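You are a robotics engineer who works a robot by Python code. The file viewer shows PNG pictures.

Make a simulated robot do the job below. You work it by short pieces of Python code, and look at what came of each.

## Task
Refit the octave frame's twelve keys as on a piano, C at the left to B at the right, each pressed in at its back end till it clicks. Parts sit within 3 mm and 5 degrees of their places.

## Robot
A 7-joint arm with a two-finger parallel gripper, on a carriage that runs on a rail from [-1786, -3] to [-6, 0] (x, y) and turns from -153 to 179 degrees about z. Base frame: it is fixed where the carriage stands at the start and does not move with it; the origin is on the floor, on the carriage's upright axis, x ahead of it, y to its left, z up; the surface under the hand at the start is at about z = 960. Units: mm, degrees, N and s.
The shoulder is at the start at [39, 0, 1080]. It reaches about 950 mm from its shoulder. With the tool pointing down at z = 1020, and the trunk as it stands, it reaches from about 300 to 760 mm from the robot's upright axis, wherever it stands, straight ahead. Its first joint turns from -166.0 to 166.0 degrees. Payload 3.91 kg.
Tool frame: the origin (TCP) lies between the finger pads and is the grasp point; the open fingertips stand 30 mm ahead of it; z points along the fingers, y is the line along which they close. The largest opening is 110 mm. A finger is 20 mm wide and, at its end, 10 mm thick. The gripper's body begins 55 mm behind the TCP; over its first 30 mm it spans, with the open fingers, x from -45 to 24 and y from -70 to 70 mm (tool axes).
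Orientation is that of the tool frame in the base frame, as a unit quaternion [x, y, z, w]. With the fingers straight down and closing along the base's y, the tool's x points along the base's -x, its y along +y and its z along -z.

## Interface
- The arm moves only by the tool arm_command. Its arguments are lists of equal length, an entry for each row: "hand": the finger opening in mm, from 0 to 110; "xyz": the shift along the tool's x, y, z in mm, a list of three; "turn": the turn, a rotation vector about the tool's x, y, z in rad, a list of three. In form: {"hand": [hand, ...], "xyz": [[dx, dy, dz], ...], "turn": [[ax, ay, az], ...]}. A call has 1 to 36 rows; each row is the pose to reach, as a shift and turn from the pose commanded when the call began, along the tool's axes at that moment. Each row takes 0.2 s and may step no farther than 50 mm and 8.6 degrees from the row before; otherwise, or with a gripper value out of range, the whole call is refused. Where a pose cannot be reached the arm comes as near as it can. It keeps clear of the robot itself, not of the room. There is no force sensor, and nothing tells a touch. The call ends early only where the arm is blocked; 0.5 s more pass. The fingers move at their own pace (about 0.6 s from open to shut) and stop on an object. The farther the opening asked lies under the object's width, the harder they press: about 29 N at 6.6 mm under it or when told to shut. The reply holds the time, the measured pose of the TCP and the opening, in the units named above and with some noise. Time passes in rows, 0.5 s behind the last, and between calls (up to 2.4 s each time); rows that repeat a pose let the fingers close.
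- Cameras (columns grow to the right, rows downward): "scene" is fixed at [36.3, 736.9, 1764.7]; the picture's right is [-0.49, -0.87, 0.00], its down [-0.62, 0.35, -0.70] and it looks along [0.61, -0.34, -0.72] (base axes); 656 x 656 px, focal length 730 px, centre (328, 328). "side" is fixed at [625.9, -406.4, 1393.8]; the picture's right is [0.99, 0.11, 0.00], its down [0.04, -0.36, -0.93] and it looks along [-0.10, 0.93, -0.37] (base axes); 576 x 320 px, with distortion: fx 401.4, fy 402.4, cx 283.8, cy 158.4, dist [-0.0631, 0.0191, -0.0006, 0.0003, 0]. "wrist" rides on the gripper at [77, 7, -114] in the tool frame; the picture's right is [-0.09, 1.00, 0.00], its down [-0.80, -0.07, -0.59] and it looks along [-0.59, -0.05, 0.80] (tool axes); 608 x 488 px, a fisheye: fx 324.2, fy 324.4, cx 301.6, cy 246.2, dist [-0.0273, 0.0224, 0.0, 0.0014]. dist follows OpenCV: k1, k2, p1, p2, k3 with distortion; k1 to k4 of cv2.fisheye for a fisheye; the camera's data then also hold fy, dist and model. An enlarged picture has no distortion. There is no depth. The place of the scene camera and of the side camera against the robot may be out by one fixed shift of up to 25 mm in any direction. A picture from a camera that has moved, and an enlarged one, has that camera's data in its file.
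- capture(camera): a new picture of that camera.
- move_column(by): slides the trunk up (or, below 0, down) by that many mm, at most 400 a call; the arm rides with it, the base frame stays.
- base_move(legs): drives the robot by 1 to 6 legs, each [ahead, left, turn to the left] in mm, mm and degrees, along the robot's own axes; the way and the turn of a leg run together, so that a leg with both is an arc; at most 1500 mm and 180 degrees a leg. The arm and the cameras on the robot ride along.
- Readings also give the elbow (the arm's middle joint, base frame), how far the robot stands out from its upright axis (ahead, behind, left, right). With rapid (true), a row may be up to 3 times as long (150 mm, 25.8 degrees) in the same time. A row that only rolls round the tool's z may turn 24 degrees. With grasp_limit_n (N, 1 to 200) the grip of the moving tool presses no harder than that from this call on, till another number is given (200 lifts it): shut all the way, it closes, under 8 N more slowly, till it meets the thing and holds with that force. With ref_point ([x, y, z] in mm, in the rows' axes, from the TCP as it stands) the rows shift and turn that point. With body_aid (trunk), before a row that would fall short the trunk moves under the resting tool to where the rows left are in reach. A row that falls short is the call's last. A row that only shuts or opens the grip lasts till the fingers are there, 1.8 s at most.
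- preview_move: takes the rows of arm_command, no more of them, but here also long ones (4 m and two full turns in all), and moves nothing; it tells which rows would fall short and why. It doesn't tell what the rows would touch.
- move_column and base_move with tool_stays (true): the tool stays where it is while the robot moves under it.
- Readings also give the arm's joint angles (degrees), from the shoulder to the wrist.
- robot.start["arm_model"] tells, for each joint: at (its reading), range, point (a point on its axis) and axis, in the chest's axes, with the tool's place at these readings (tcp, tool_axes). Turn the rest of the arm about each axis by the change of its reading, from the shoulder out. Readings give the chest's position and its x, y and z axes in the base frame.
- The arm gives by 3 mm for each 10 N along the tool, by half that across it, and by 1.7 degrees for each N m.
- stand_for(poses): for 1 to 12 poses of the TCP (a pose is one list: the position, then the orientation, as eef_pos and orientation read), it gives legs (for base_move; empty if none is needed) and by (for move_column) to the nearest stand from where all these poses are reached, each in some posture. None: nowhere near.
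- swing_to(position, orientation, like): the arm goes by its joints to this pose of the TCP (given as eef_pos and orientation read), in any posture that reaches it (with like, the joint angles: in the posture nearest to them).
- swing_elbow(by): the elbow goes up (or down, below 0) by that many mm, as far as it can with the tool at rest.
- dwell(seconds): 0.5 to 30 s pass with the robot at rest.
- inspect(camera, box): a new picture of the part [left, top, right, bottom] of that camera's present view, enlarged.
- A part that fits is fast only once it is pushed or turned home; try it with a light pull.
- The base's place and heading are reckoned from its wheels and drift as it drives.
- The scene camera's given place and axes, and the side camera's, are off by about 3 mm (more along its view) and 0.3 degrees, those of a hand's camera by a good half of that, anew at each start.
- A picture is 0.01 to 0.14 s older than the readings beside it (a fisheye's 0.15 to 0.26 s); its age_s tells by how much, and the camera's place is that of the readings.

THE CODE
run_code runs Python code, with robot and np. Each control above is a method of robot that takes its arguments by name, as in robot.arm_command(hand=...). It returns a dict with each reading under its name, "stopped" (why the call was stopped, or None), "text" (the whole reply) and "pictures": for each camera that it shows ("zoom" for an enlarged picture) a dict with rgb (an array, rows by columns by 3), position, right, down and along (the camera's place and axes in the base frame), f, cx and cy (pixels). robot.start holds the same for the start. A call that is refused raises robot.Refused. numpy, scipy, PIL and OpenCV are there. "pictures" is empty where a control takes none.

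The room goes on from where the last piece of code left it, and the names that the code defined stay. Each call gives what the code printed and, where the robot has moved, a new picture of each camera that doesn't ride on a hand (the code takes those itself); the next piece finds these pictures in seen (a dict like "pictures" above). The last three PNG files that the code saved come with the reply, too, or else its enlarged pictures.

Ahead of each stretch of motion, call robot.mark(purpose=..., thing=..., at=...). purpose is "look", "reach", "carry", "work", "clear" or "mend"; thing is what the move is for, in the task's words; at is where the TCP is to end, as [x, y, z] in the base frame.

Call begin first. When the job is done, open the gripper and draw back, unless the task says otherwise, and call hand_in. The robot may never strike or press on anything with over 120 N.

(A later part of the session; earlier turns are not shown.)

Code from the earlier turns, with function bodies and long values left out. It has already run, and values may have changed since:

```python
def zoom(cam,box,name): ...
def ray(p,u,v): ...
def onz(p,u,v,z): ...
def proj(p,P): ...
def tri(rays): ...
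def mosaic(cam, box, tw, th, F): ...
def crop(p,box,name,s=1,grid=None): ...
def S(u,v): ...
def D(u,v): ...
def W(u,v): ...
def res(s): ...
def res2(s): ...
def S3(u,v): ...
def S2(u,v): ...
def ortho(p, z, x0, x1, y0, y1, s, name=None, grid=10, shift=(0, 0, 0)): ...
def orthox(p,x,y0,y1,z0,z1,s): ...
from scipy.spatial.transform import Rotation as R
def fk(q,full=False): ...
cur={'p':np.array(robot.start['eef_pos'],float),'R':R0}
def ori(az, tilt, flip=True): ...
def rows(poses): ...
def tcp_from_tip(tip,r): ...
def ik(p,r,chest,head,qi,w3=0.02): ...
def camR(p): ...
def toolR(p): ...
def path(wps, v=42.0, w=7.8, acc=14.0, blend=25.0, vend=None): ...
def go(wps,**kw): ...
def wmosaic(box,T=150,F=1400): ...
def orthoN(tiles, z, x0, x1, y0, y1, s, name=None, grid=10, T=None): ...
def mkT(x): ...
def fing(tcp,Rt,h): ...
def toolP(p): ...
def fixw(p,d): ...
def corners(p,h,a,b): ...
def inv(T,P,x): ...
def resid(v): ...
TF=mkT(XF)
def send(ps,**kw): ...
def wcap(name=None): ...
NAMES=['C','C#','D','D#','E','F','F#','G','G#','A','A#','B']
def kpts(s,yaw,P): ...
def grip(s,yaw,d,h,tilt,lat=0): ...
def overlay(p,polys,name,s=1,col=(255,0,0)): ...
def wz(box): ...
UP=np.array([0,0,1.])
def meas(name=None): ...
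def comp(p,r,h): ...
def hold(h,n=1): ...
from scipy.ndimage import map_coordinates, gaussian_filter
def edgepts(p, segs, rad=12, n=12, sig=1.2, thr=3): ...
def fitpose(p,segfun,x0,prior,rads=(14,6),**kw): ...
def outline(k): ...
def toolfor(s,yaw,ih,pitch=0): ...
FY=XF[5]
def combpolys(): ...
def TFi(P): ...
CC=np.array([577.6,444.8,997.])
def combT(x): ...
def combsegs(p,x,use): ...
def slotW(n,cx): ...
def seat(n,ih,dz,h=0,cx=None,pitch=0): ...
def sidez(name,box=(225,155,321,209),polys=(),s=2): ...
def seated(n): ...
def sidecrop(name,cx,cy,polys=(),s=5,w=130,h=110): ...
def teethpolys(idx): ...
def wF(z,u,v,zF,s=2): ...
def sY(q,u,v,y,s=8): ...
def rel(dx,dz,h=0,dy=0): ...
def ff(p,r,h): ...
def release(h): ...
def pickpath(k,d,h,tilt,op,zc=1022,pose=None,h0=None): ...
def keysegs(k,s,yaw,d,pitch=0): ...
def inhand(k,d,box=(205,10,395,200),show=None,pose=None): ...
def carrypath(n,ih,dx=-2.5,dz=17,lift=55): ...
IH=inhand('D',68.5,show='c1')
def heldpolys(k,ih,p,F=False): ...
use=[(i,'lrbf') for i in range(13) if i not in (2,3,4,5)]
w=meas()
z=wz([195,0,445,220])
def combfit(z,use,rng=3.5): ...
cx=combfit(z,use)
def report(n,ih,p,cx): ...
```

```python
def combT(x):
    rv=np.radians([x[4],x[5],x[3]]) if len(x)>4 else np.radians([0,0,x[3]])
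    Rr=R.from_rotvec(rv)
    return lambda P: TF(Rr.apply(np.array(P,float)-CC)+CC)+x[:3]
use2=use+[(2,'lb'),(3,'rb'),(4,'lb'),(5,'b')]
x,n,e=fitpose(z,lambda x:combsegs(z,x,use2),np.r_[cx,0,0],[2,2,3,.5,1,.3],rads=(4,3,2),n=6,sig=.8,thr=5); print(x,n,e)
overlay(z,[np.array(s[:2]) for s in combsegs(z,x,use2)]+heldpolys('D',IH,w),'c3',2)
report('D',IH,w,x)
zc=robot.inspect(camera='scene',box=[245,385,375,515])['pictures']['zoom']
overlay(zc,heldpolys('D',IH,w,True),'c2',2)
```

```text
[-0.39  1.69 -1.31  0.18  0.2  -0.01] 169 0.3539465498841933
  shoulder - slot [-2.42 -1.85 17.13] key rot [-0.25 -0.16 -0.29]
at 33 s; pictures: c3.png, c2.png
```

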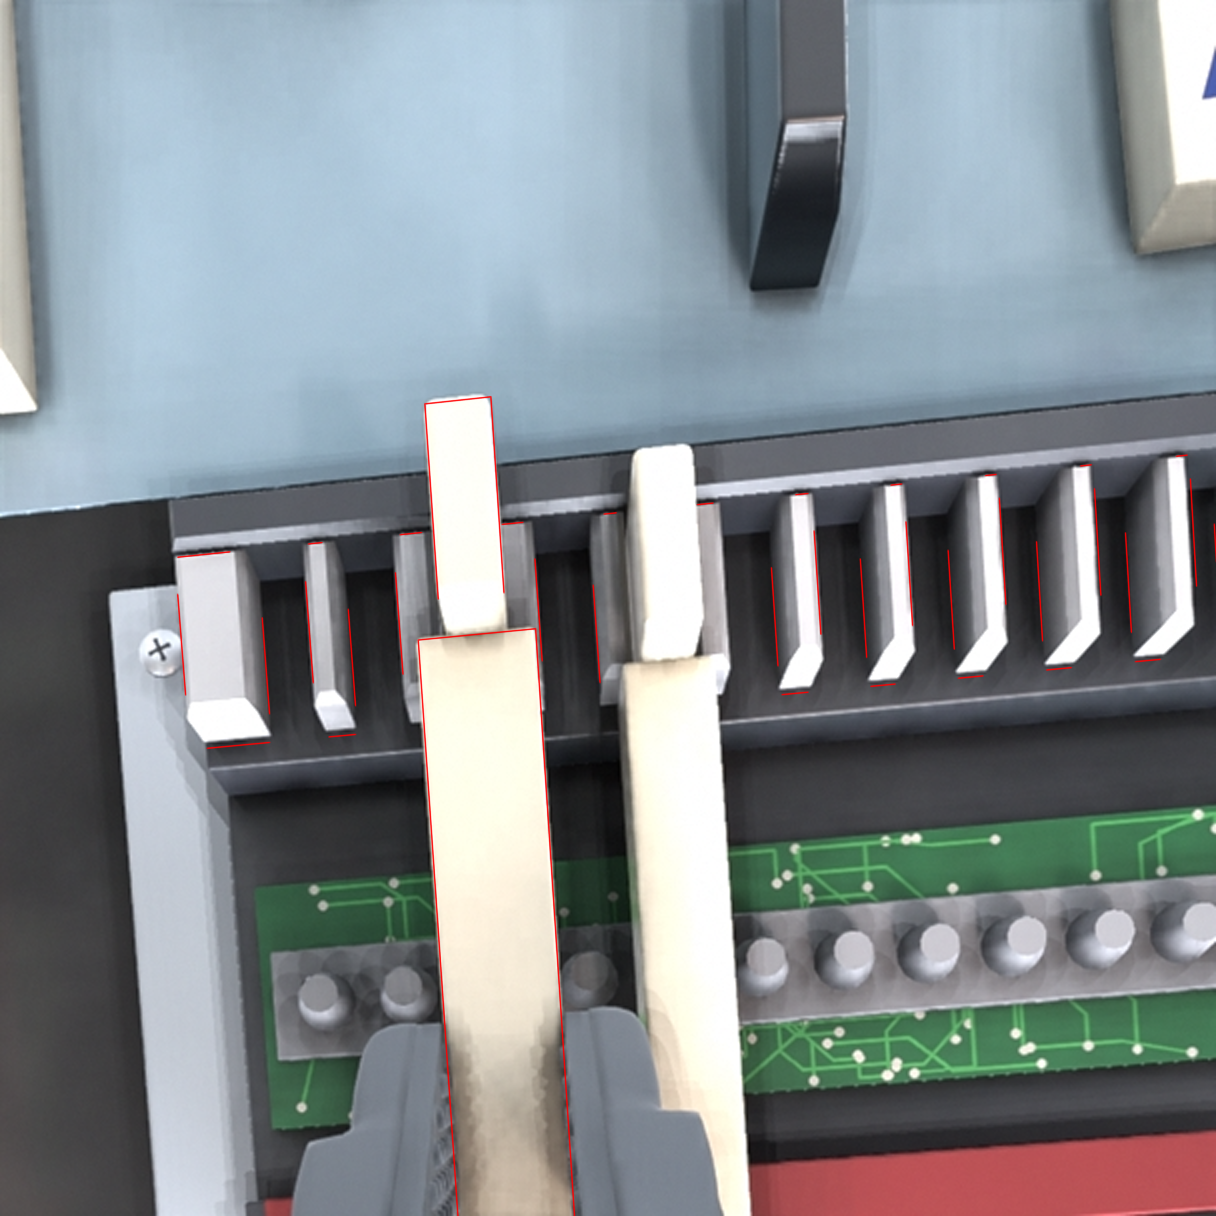

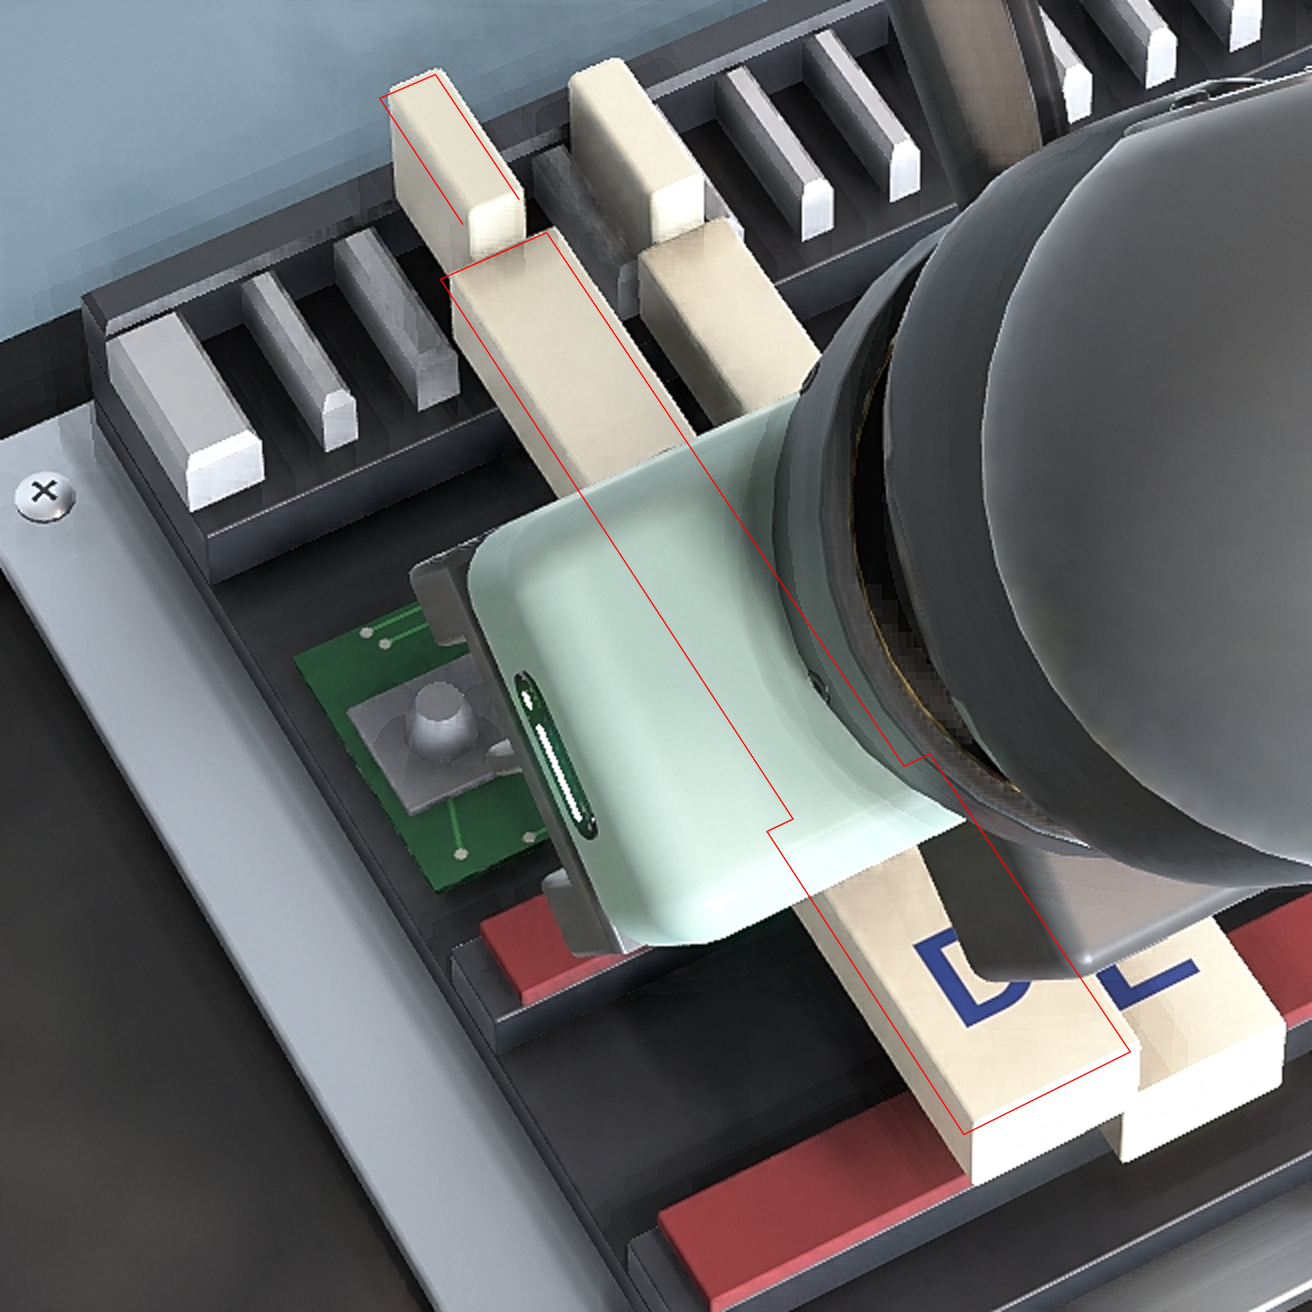

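```python
def offs(steps,h=0,dyaw=0,piv=None):
    # steps: offsets from the present commanded pose; dyaw about piv
    Rz=R.from_euler('z',dyaw,degrees=True); p0=cur['p'].copy()
    if piv is not None: p0=piv+Rz.apply(p0-piv)
    return [(p0+np.array(s[:3],float),Rz*cur['R'],s[3] if len(s)>3 else h) for s in steps]
o=send(offs([(0,1.6,-1),(0,1.6,-5),(0,1.6,-10),(.5,1.6,-13.5),(2.8,1.6,-15),(2.8,1.6,-15.3)],0,.15,slotW('D',cx)))
w=wcap(); zs=sidez('c1',polys=seated('D'))
```

```text
rows 6 t 33.9 cmd [ 489.07  499.42 1013.74] meas-cmd [-2.02 -0.32  1.06] w 14.7 q [-16  38  -4  87 -42  41 -97]
  pos err [-2.49 -1.29  1.16] rot err [-0.33 -0.24 -0.44]
at 34 s; pictures: scene, side, c1.png
```

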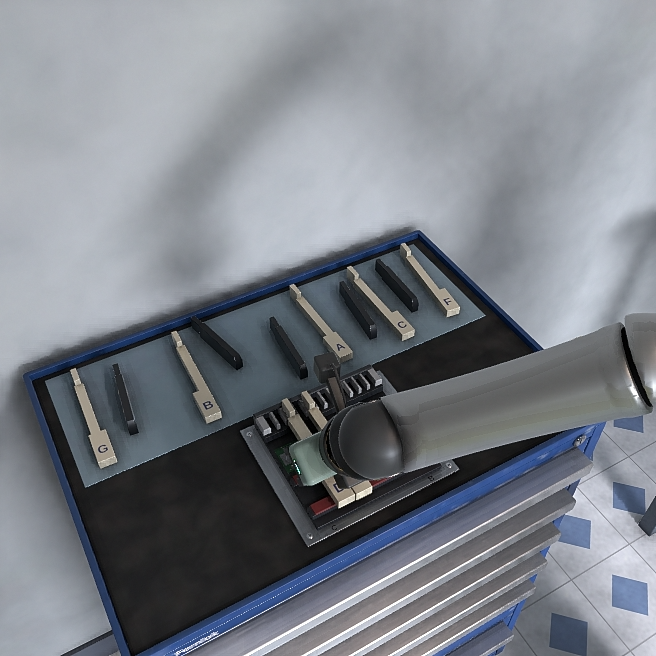

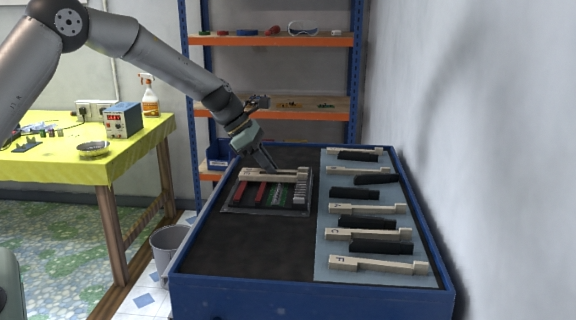

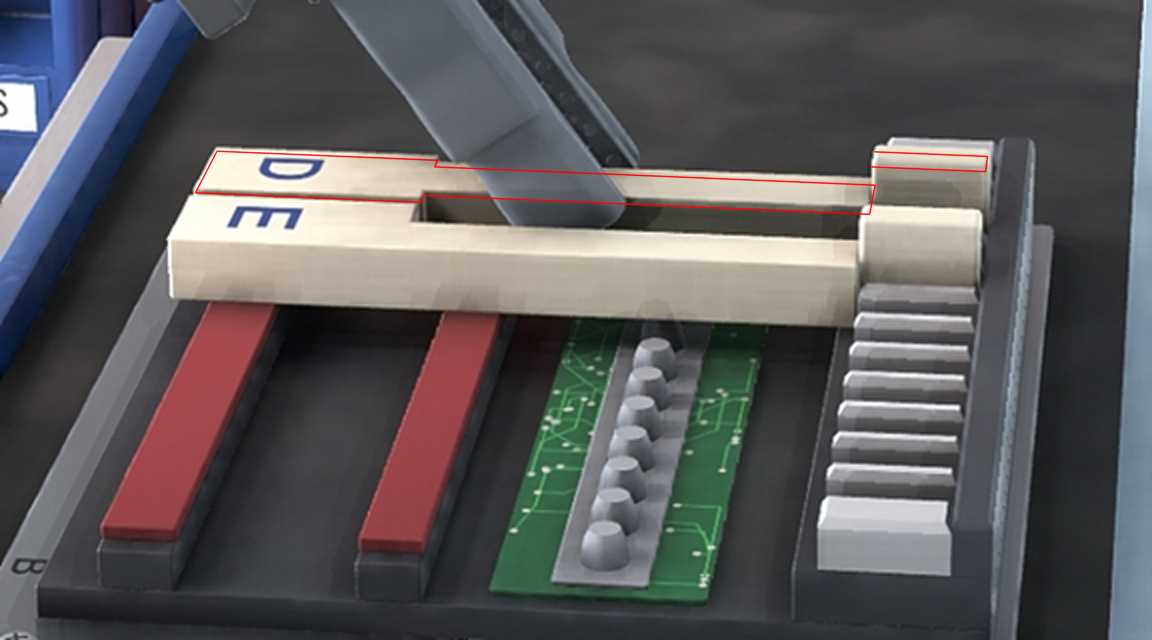

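```python
robot.mark(purpose='reach',thing='D key back end',at=list(cur['p']+[40,0,2]))
o=send(offs([(0,0,0,19.5),(6,0,1.5,19.5),(22,0,2.5,19.5),(36,0,2.5,19.5),(40,0,2.5,19.5)]))
w=wcap(); zs=sidez('c1',polys=seated('D'))
z=wz([220,50,390,220]); overlay(z,[],'c2',1)
```

```text
rows 5 t 35.6 cmd [ 529.07  499.42 1016.24] meas-cmd [ 0.08 -0.62  0.46] w 19.3 q [ -12   41   -2   80  -40   42 -103]
  pos err [-0.57 -0.21  1.88] rot err [-0.1  -0.06 -0.05]
at 36 s; pictures: scene, side, c1.png, c2.png
```

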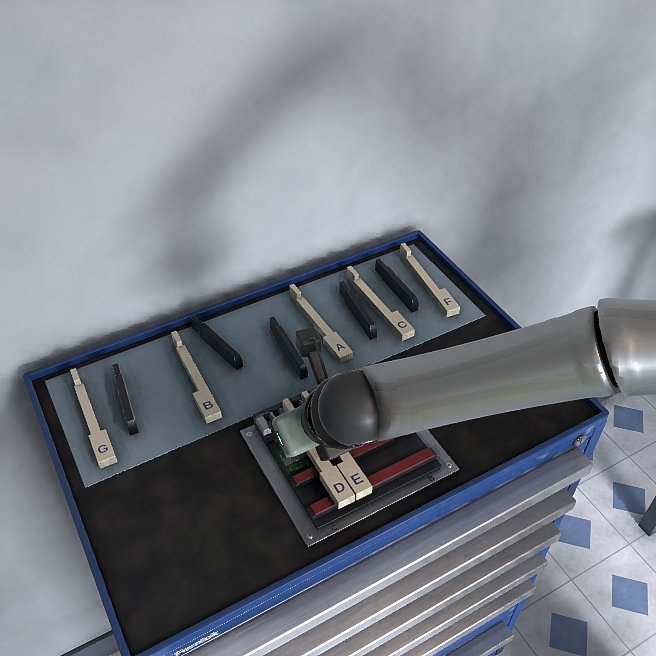

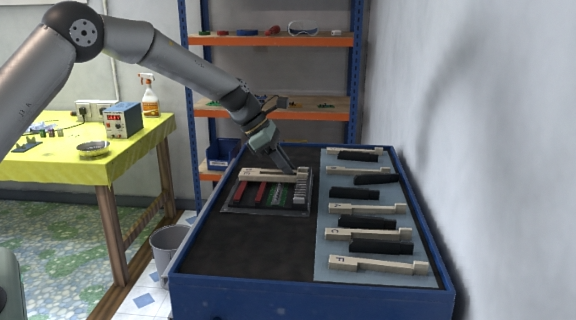

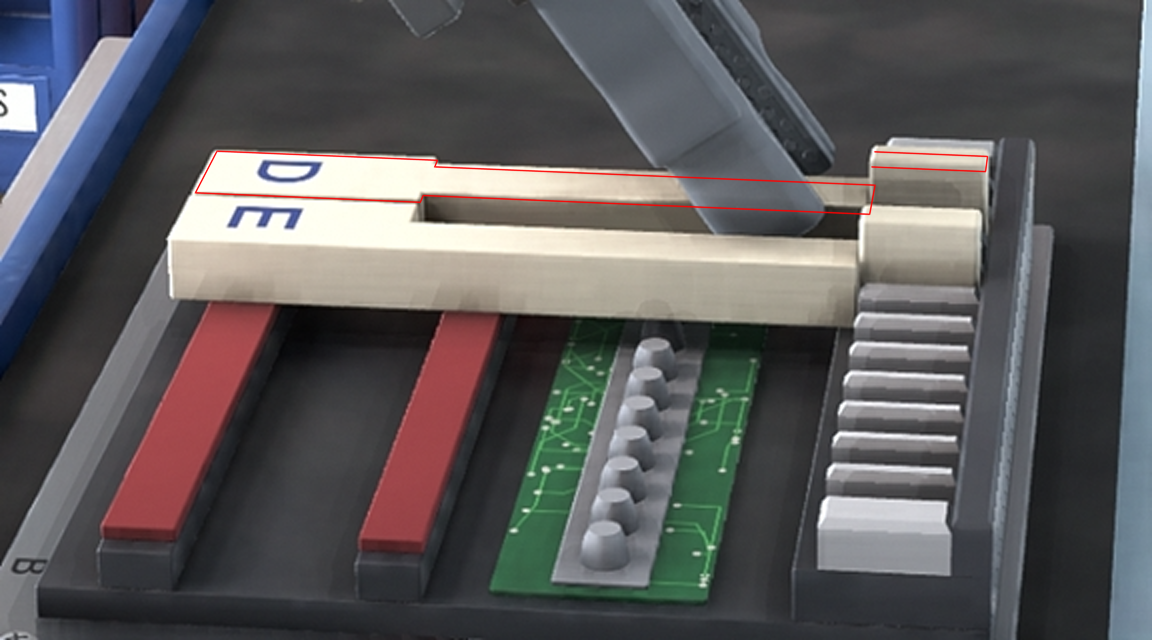

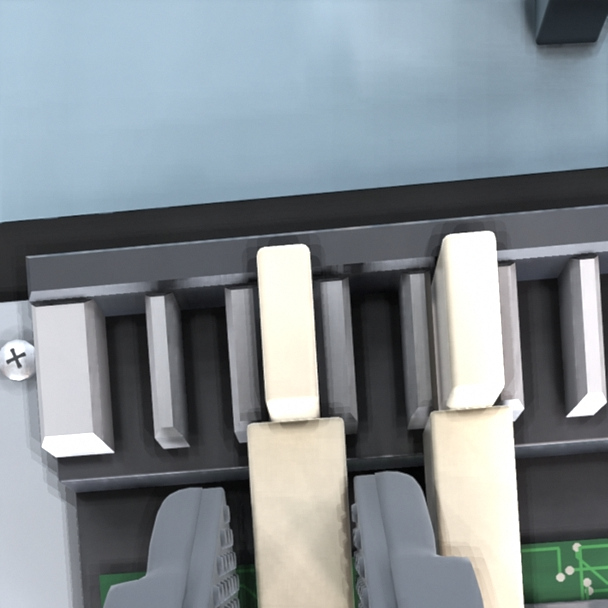

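```python
def tabheight(n,zs=None):
    # height of the tab's top above its seated height, from the side camera
    zs=zs or robot.inspect(camera='side',box=[255,155,351,209])['pictures']['zoom']
    return zs
robot.mark(purpose='work',thing='D key',at=list(cur['p']+[0,0,-1.5]))
o=send(offs([(0,-.6,0),(0,-.6,0),(.5,-.6,-3.5),(.5,-.6,-7),(.5,-.6,-7),(.5,-.6,-3),(.5,-.6,2)]))
w=wcap(); zs=sidez('c1',polys=seated('D'))
```

```text
rows 7 t 37.5 cmd [ 529.57  498.82 1018.24] meas-cmd [-2.72  0.08 -2.94] w 14.5 q [ -12   41   -2   80  -40   42 -102]
  pos err [-1.74 -0.45 -2.69] rot err [ 0.14 -0.01 -0.41]
at 38 s; pictures: scene, side, c1.png
```

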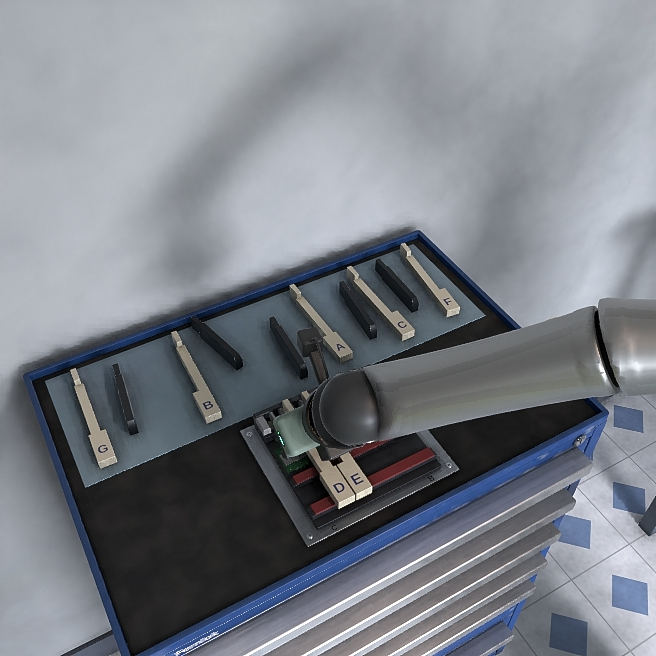

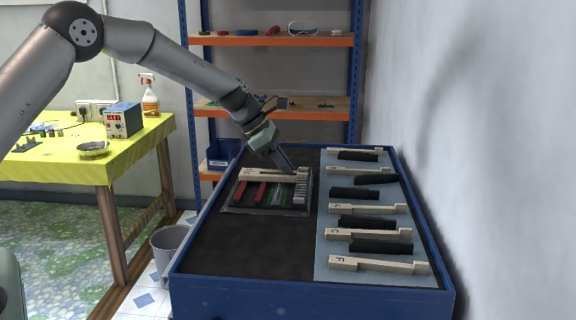

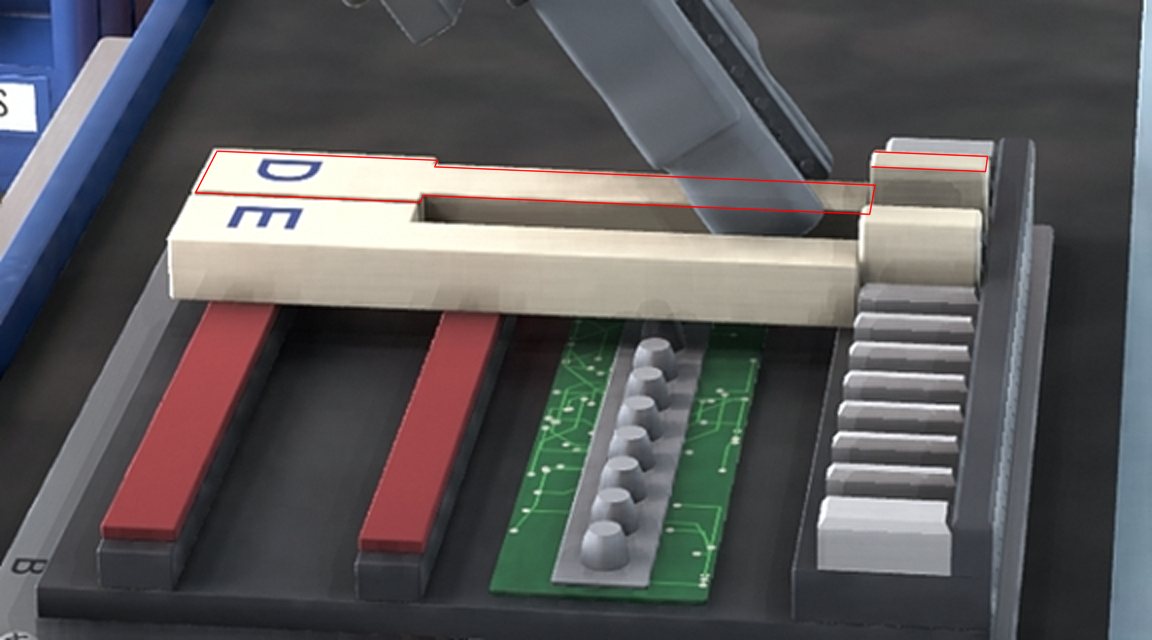

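```python
FF=np.array([-.8,-0.2,-0.4]); CX=np.array([-.4,1.1,-.9,0.05,0,0])
def letgo(n,h):
    robot.mark(purpose='clear',thing=n+' key',at=list(cur['p']+UP*40))
    return send([(cur['p']-UP*2,cur['R'],h)])
def pick(k,label,d,h,tilt,op,**kw):
    ps,gp=pickpath(k,d,h,tilt,op,**kw)
    t=robot.preview_move(**rows(ps))['text']; assert 'every row' in t,t
    robot.mark(purpose='reach',thing=label,at=list(gp))
    o=send(ps); assert not o['stopped']; return o
def carry(n,label,ih,dx=-2.5,dz=17,lift=55,via=()):
    hp,hr=toolfor(slotW(n,CX)+[dx,0,dz],FY+CX[3],ih)
    ps=path([(cur['p']+UP*lift,cur['R'],0),*via,ff(hp+UP*20,hr,0),ff(hp,hr,0)],blend=25,vend=4)
    t=robot.preview_move(**rows(ps))['text']; assert 'every row' in t,t
    robot.mark(purpose='carry',thing=label,at=list(hp-UP*dz))
    o=send(ps); assert not o['stopped']; robot.dwell(seconds=.5)
DONE=['E','D']
def visible(n):
    j=NAMES.index(n); occ={NAMES.index(a) for a in DONE}|{j}; u=[]
    for i in range(13):
        s='b'
        if i-1 not in occ: s+='l'
        if i not in occ: s+='r'
        if i-1 not in occ and i not in occ: s+='f'
        u.append((i,s))
    return u
def hovercheck(k,n,ih,box=(180,0,440,220)):
    w=meas(); z=wz(list(box)); u=visible(n); cx=combfit(z,u)
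    cx,m,e=fitpose(z,lambda x:combsegs(z,x,u),np.r_[cx,0,0],[2,2,3,.5,.6,.3],rads=(3,2),n=6,sig=.8,thr=5); print('  refined',cx,m,'res %.2f'%e)
    report(n,ih,w,cx)
    overlay(z,[np.array(s[:2]) for s in combsegs(z,cx,u)]+heldpolys(k,ih,w),'c3',2)
    sidez('c2',polys=heldpolys(k,ih,w,True),box=(222,150,326,212),s=2)
    return cx
letgo('D',19.5)
o=pick('C','C key',70,3,35,22)
assert 10<o['width']<14
IH=inhand('C',70,show='c1')
carry('C','C key',IH)
cx=hovercheck('C','C',IH,box=(230,0,470,220))
```

```text
rows 1 t 38.3 cmd [ 529.57  498.82 1016.24] meas-cmd [-2.32 -0.12  1.16] w 19.5 q [ -11   41   -2   81  -40   41 -103]
rows 15 t 41.9 cmd [693.37 274.51 994.91] meas-cmd [-1.12 -1.01 -1.31] w 11.7 q [  17   42    1   83  -33   26 -130]
  key shift, yaw vs tool [ 0.75  0.99 -0.01] 60 res 0.43 low edge in key frame [-69.98  -0.19   3.21]
rows 15 t 45.2 cmd [ 480.99  526.61 1032.57] meas-cmd [-0.64 -1.71 -0.67] w 11.7 q [-18  39  -3  81 -39  46 -99]
  pos err [-1.72 -0.61  0.86] rot err [ 0.11 -0.01 -0.19]
  comb [-0.94  1.3  -0.74  0.19] grid [-0.5  1.  -1.5] score 0.65 127 res 0.70
  refined [-0.73  1.32 -0.89  0.15 -0.27  0.05] 153 res 0.61
  shoulder - slot [-2.95 -0.77 18.6 ] key rot [ 0.11 -0.01 -0.28]
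at 46 s; pictures: scene, side, c1.png, c3.png, c2.png
```

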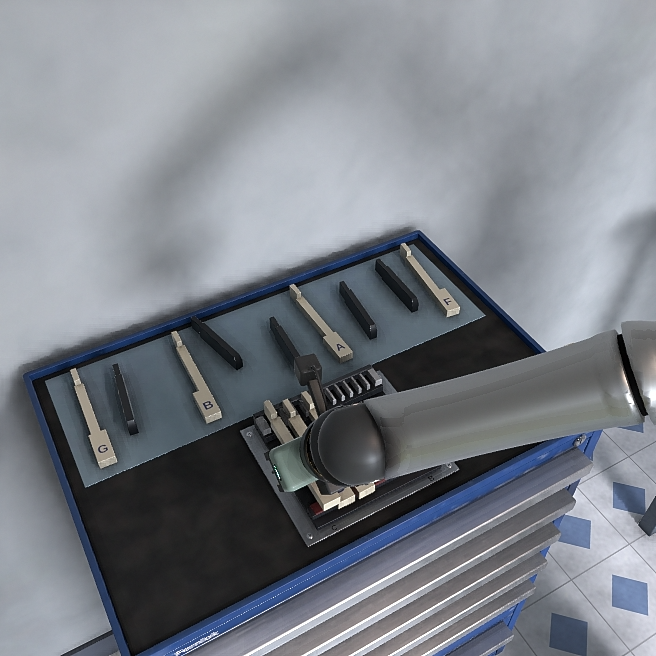

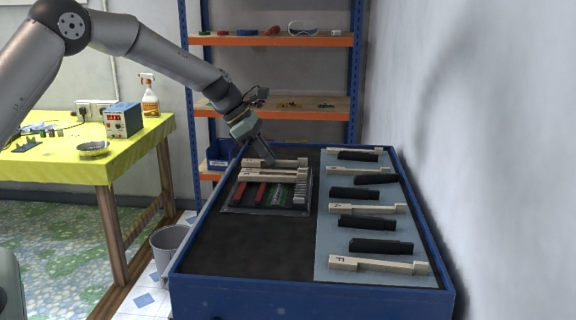

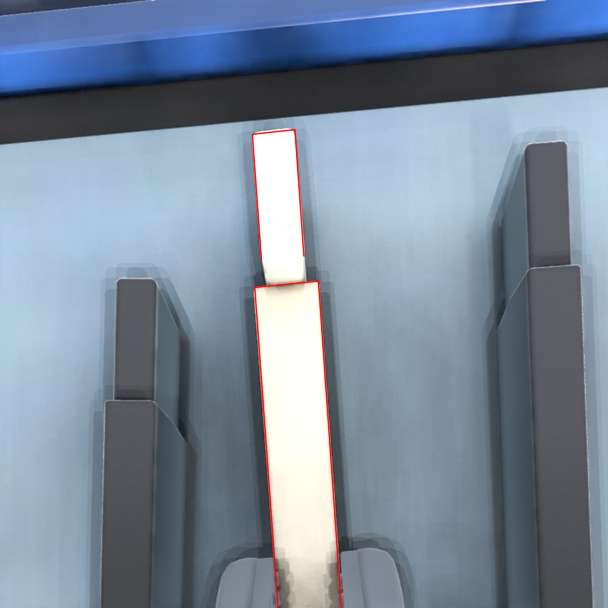

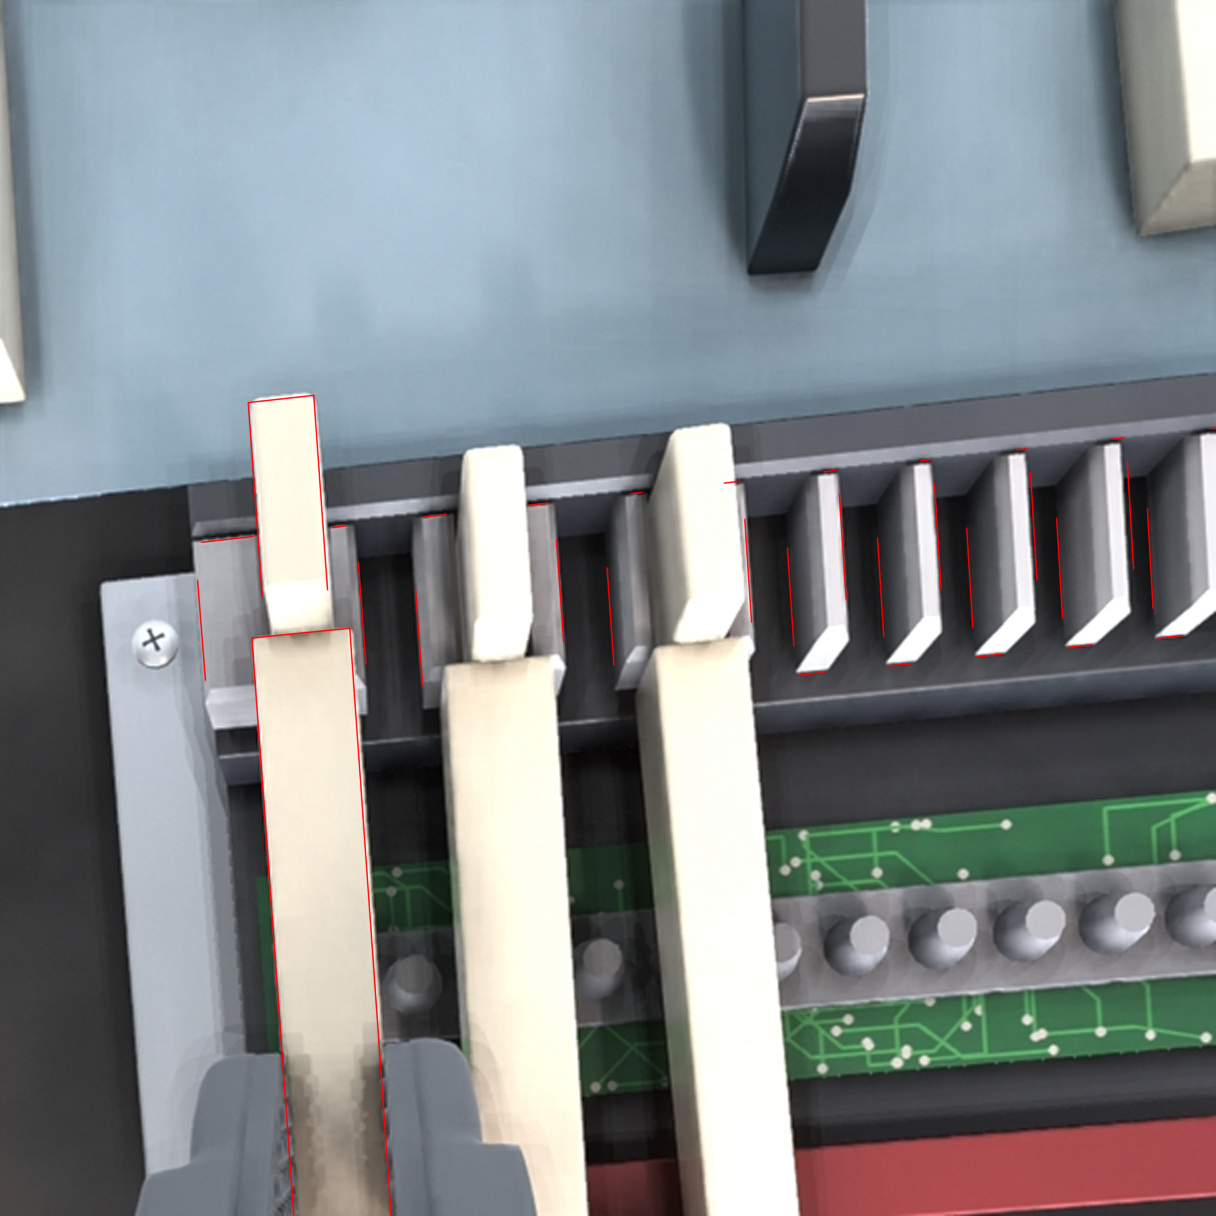

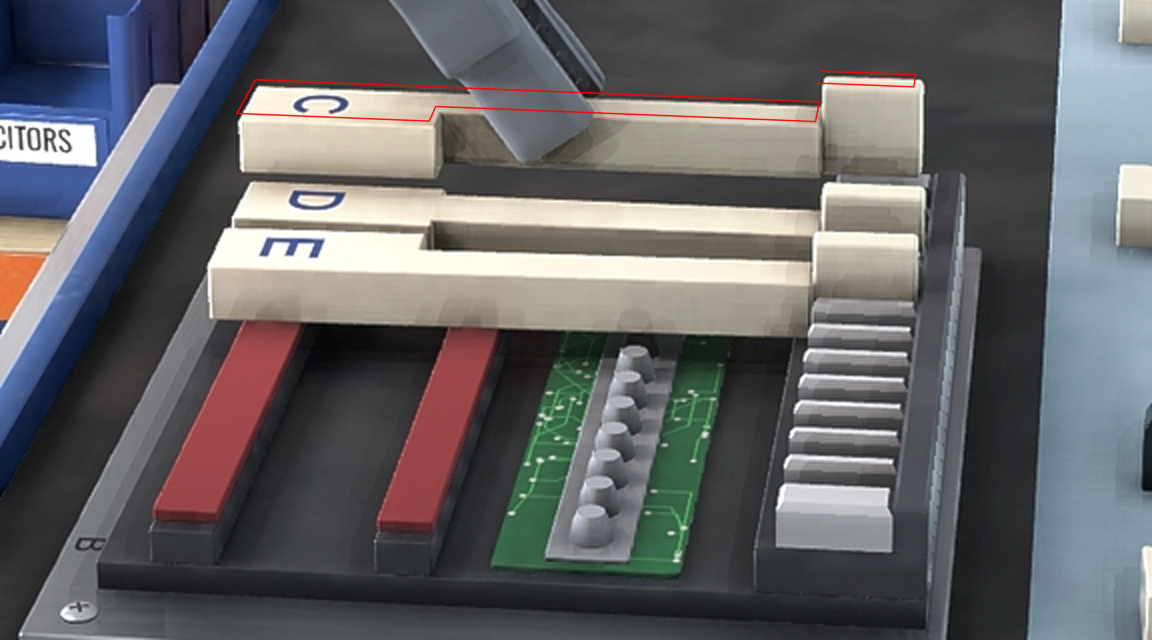

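```python
def insert(n,cx,dy,dyaw,drop,back):
    return send(offs([(0,dy,-1),(0,dy,-.33*drop),(0,dy,-.65*drop),(.5,dy,-drop+1.8),(back,dy,-drop+.3),(back,dy,-drop)],0,dyaw,slotW(n,cx)))
o=insert('C',cx,.8,.25,15.7,3.3)
w=wcap(); zs=sidez('c1',polys=seated('C'))
```

```text
rows 6 t 47.0 cmd [ 484.3   527.06 1016.87] meas-cmd [-1.85 -1.26  0.63] w 11.7 q [-18  40  -4  82 -40  44 -98]
  pos err [-1.95  0.2   1.1 ] rot err [ 0.21 -0.47 -0.1 ]
at 47 s; pictures: scene, side, c1.png
```

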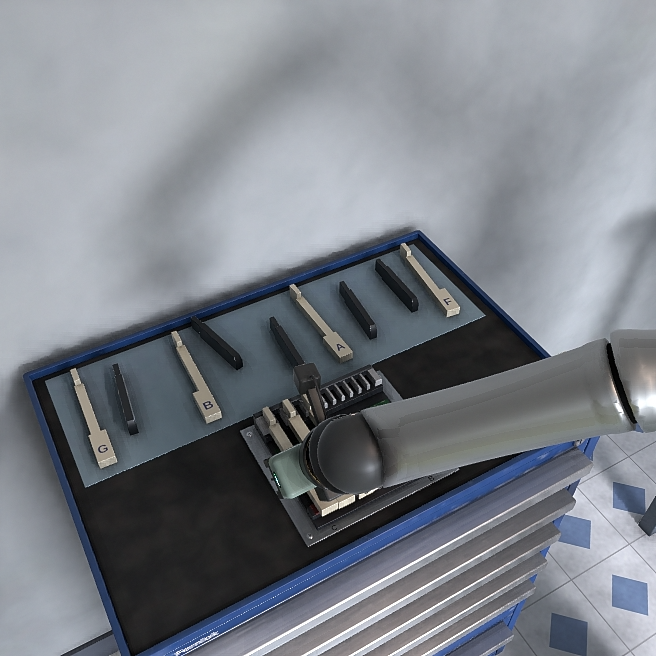

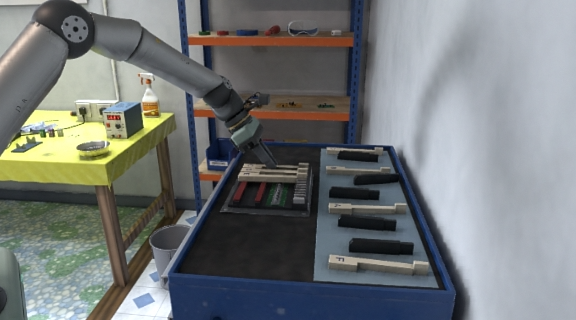

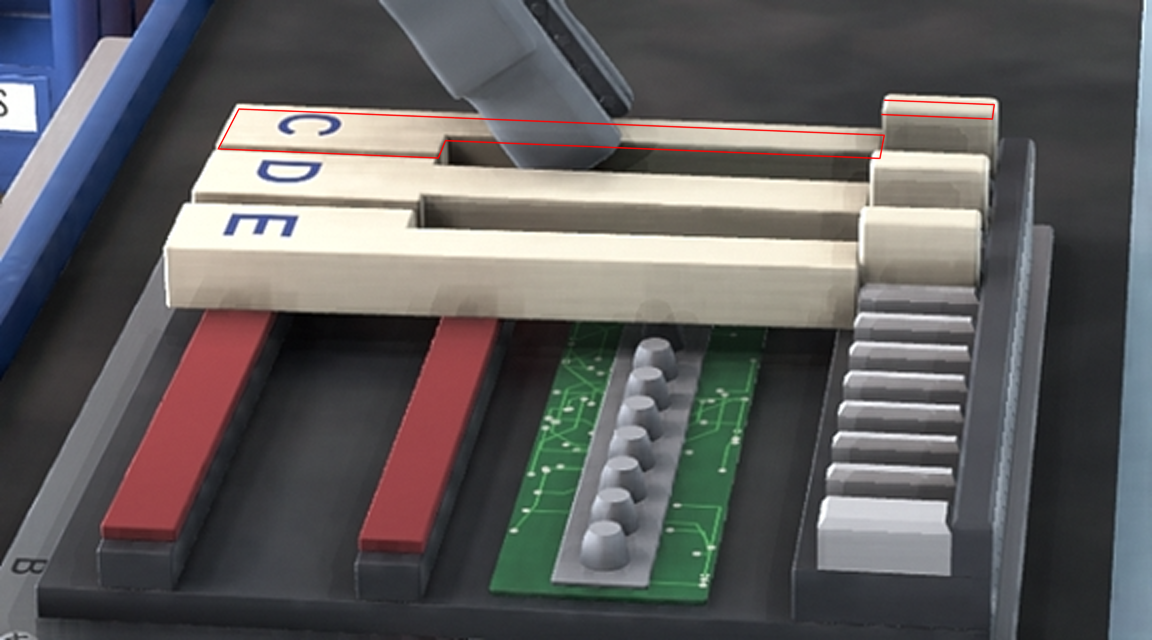

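```python
def lowedge(p): return toolP(p)+toolR(p).apply([-10,0,30])
def totab(n,cx,w,op,h=16,d=-3,dy=0):
    le=lowedge(w); tgt=slotW(n,cx)+[-d,0,h]; dv=tgt-le; dv[1]=dy; print('  to tab',dv)
    robot.mark(purpose='reach',thing=n+' key back end',at=list(cur['p']+dv))
    p0=cur['p'].copy(); cur['h']=op
    ps=[(p0,cur['R'],op)]+path([(p0+[0,0,dv[2]+4],cur['R'],op),(p0+dv+[-6,0,4],cur['R'],op),(p0+dv,cur['R'],op)],blend=8,acc=12,vend=5)
    return ps
def presspull(n,down=7,up=2,fx=.5):
    robot.mark(purpose='work',thing=n+' key',at=list(cur['p']+[0,0,-1.5]))
    return send(offs([(0,0,0),(fx,0,-down/2),(fx,0,-down),(fx,0,-down),(fx,0,-3),(fx,0,up)]))
o=send(totab('C',cx,w,14.9)); w=wcap(); print(lowedge(w)-slotW('C',cx))
zs=sidez('c1',polys=seated('C')); z=wz([220,80,390,250]); overlay(z,[],'c2',1)
```

```text
to tab [72.62  0.    9.59]
rows 8 t 49.1 cmd [ 556.92  527.06 1026.46] meas-cmd [-1.67 -0.16 -0.46] w 14.6 q [ -10   47    0   68  -36   47 -109]
  pos err [-0.65 -1.47 -0.75] rot err [ 0.01  0.27 -0.08]
[ 3.91 -1.36 14.04]
at 49 s; pictures: scene, side, c1.png, c2.png
```

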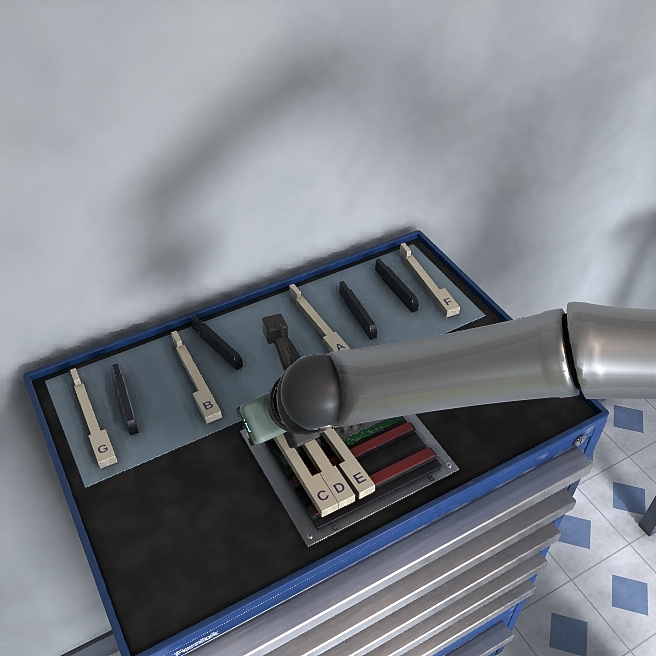

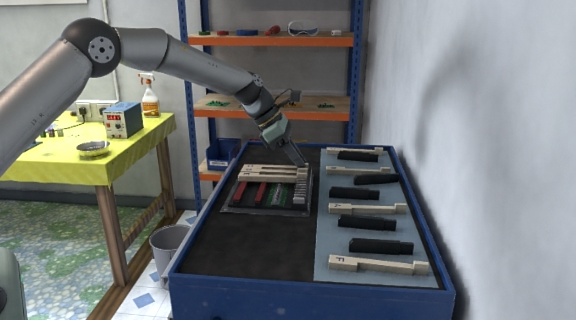

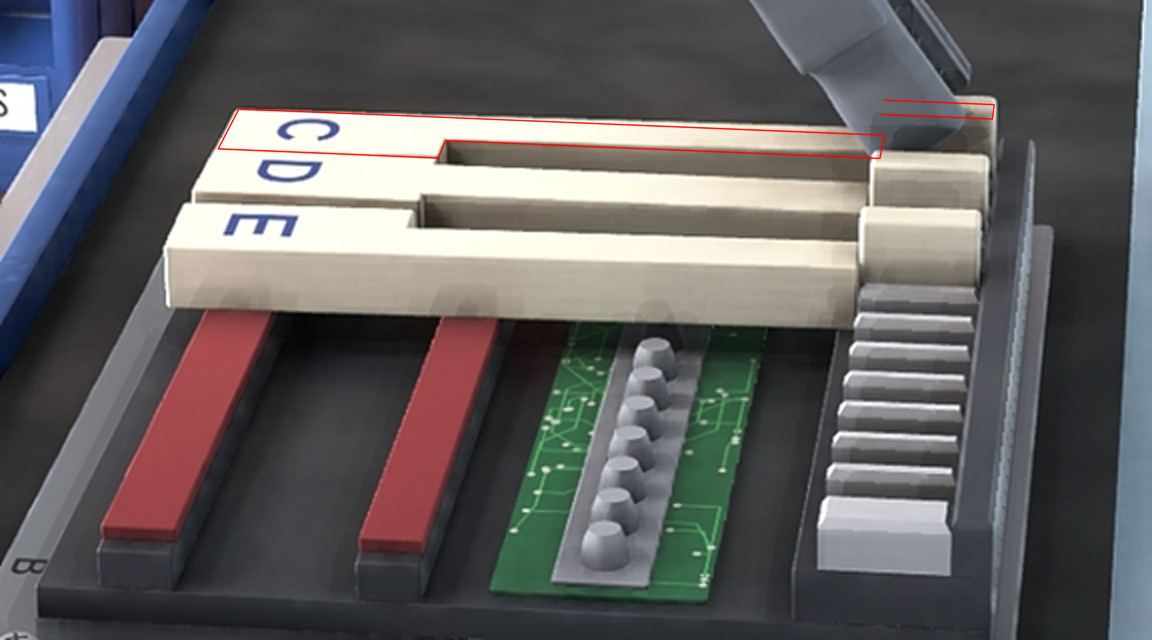

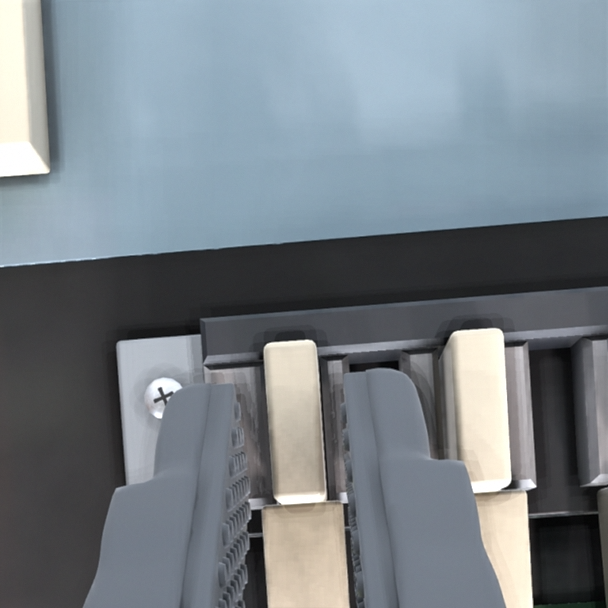

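```python
cur['p']=cur['p'].copy()
robot.mark(purpose='work',thing='C key',at=list(cur['p']))
o=send(offs([(0,.4,2,14.9),(0,.4,2,0),(.5,.4,-2),(.5,.4,-6),(.5,.4,-6),(.5,.4,-1.5),(.5,.4,3)]))
w=wcap(); print(lowedge(w)-slotW('C',cx)); zs=sidez('c1',polys=seated('C'))
def frontview(name,box=(285,450,405,530)):
    zc=robot.inspect(camera='scene',box=list(box))['pictures']['zoom']
    overlay(zc,[l for n in DONE for l in seated(n)],name,2); return zc
DONE.append('C'); zc=frontview('c2')
```

```text
rows 7 t 50.8 cmd [ 557.42  527.46 1029.46] meas-cmd [-1.87 -0.26 -3.26] w 7.0 q [ -10   47    0   68  -36   48 -109]
  pos err [-2.38 -0.73 -2.95] rot err [-0.01  0.37 -0.19]
[ 2.63 -0.24 14.82]
at 51 s; pictures: scene, side, c1.png, c2.png
```

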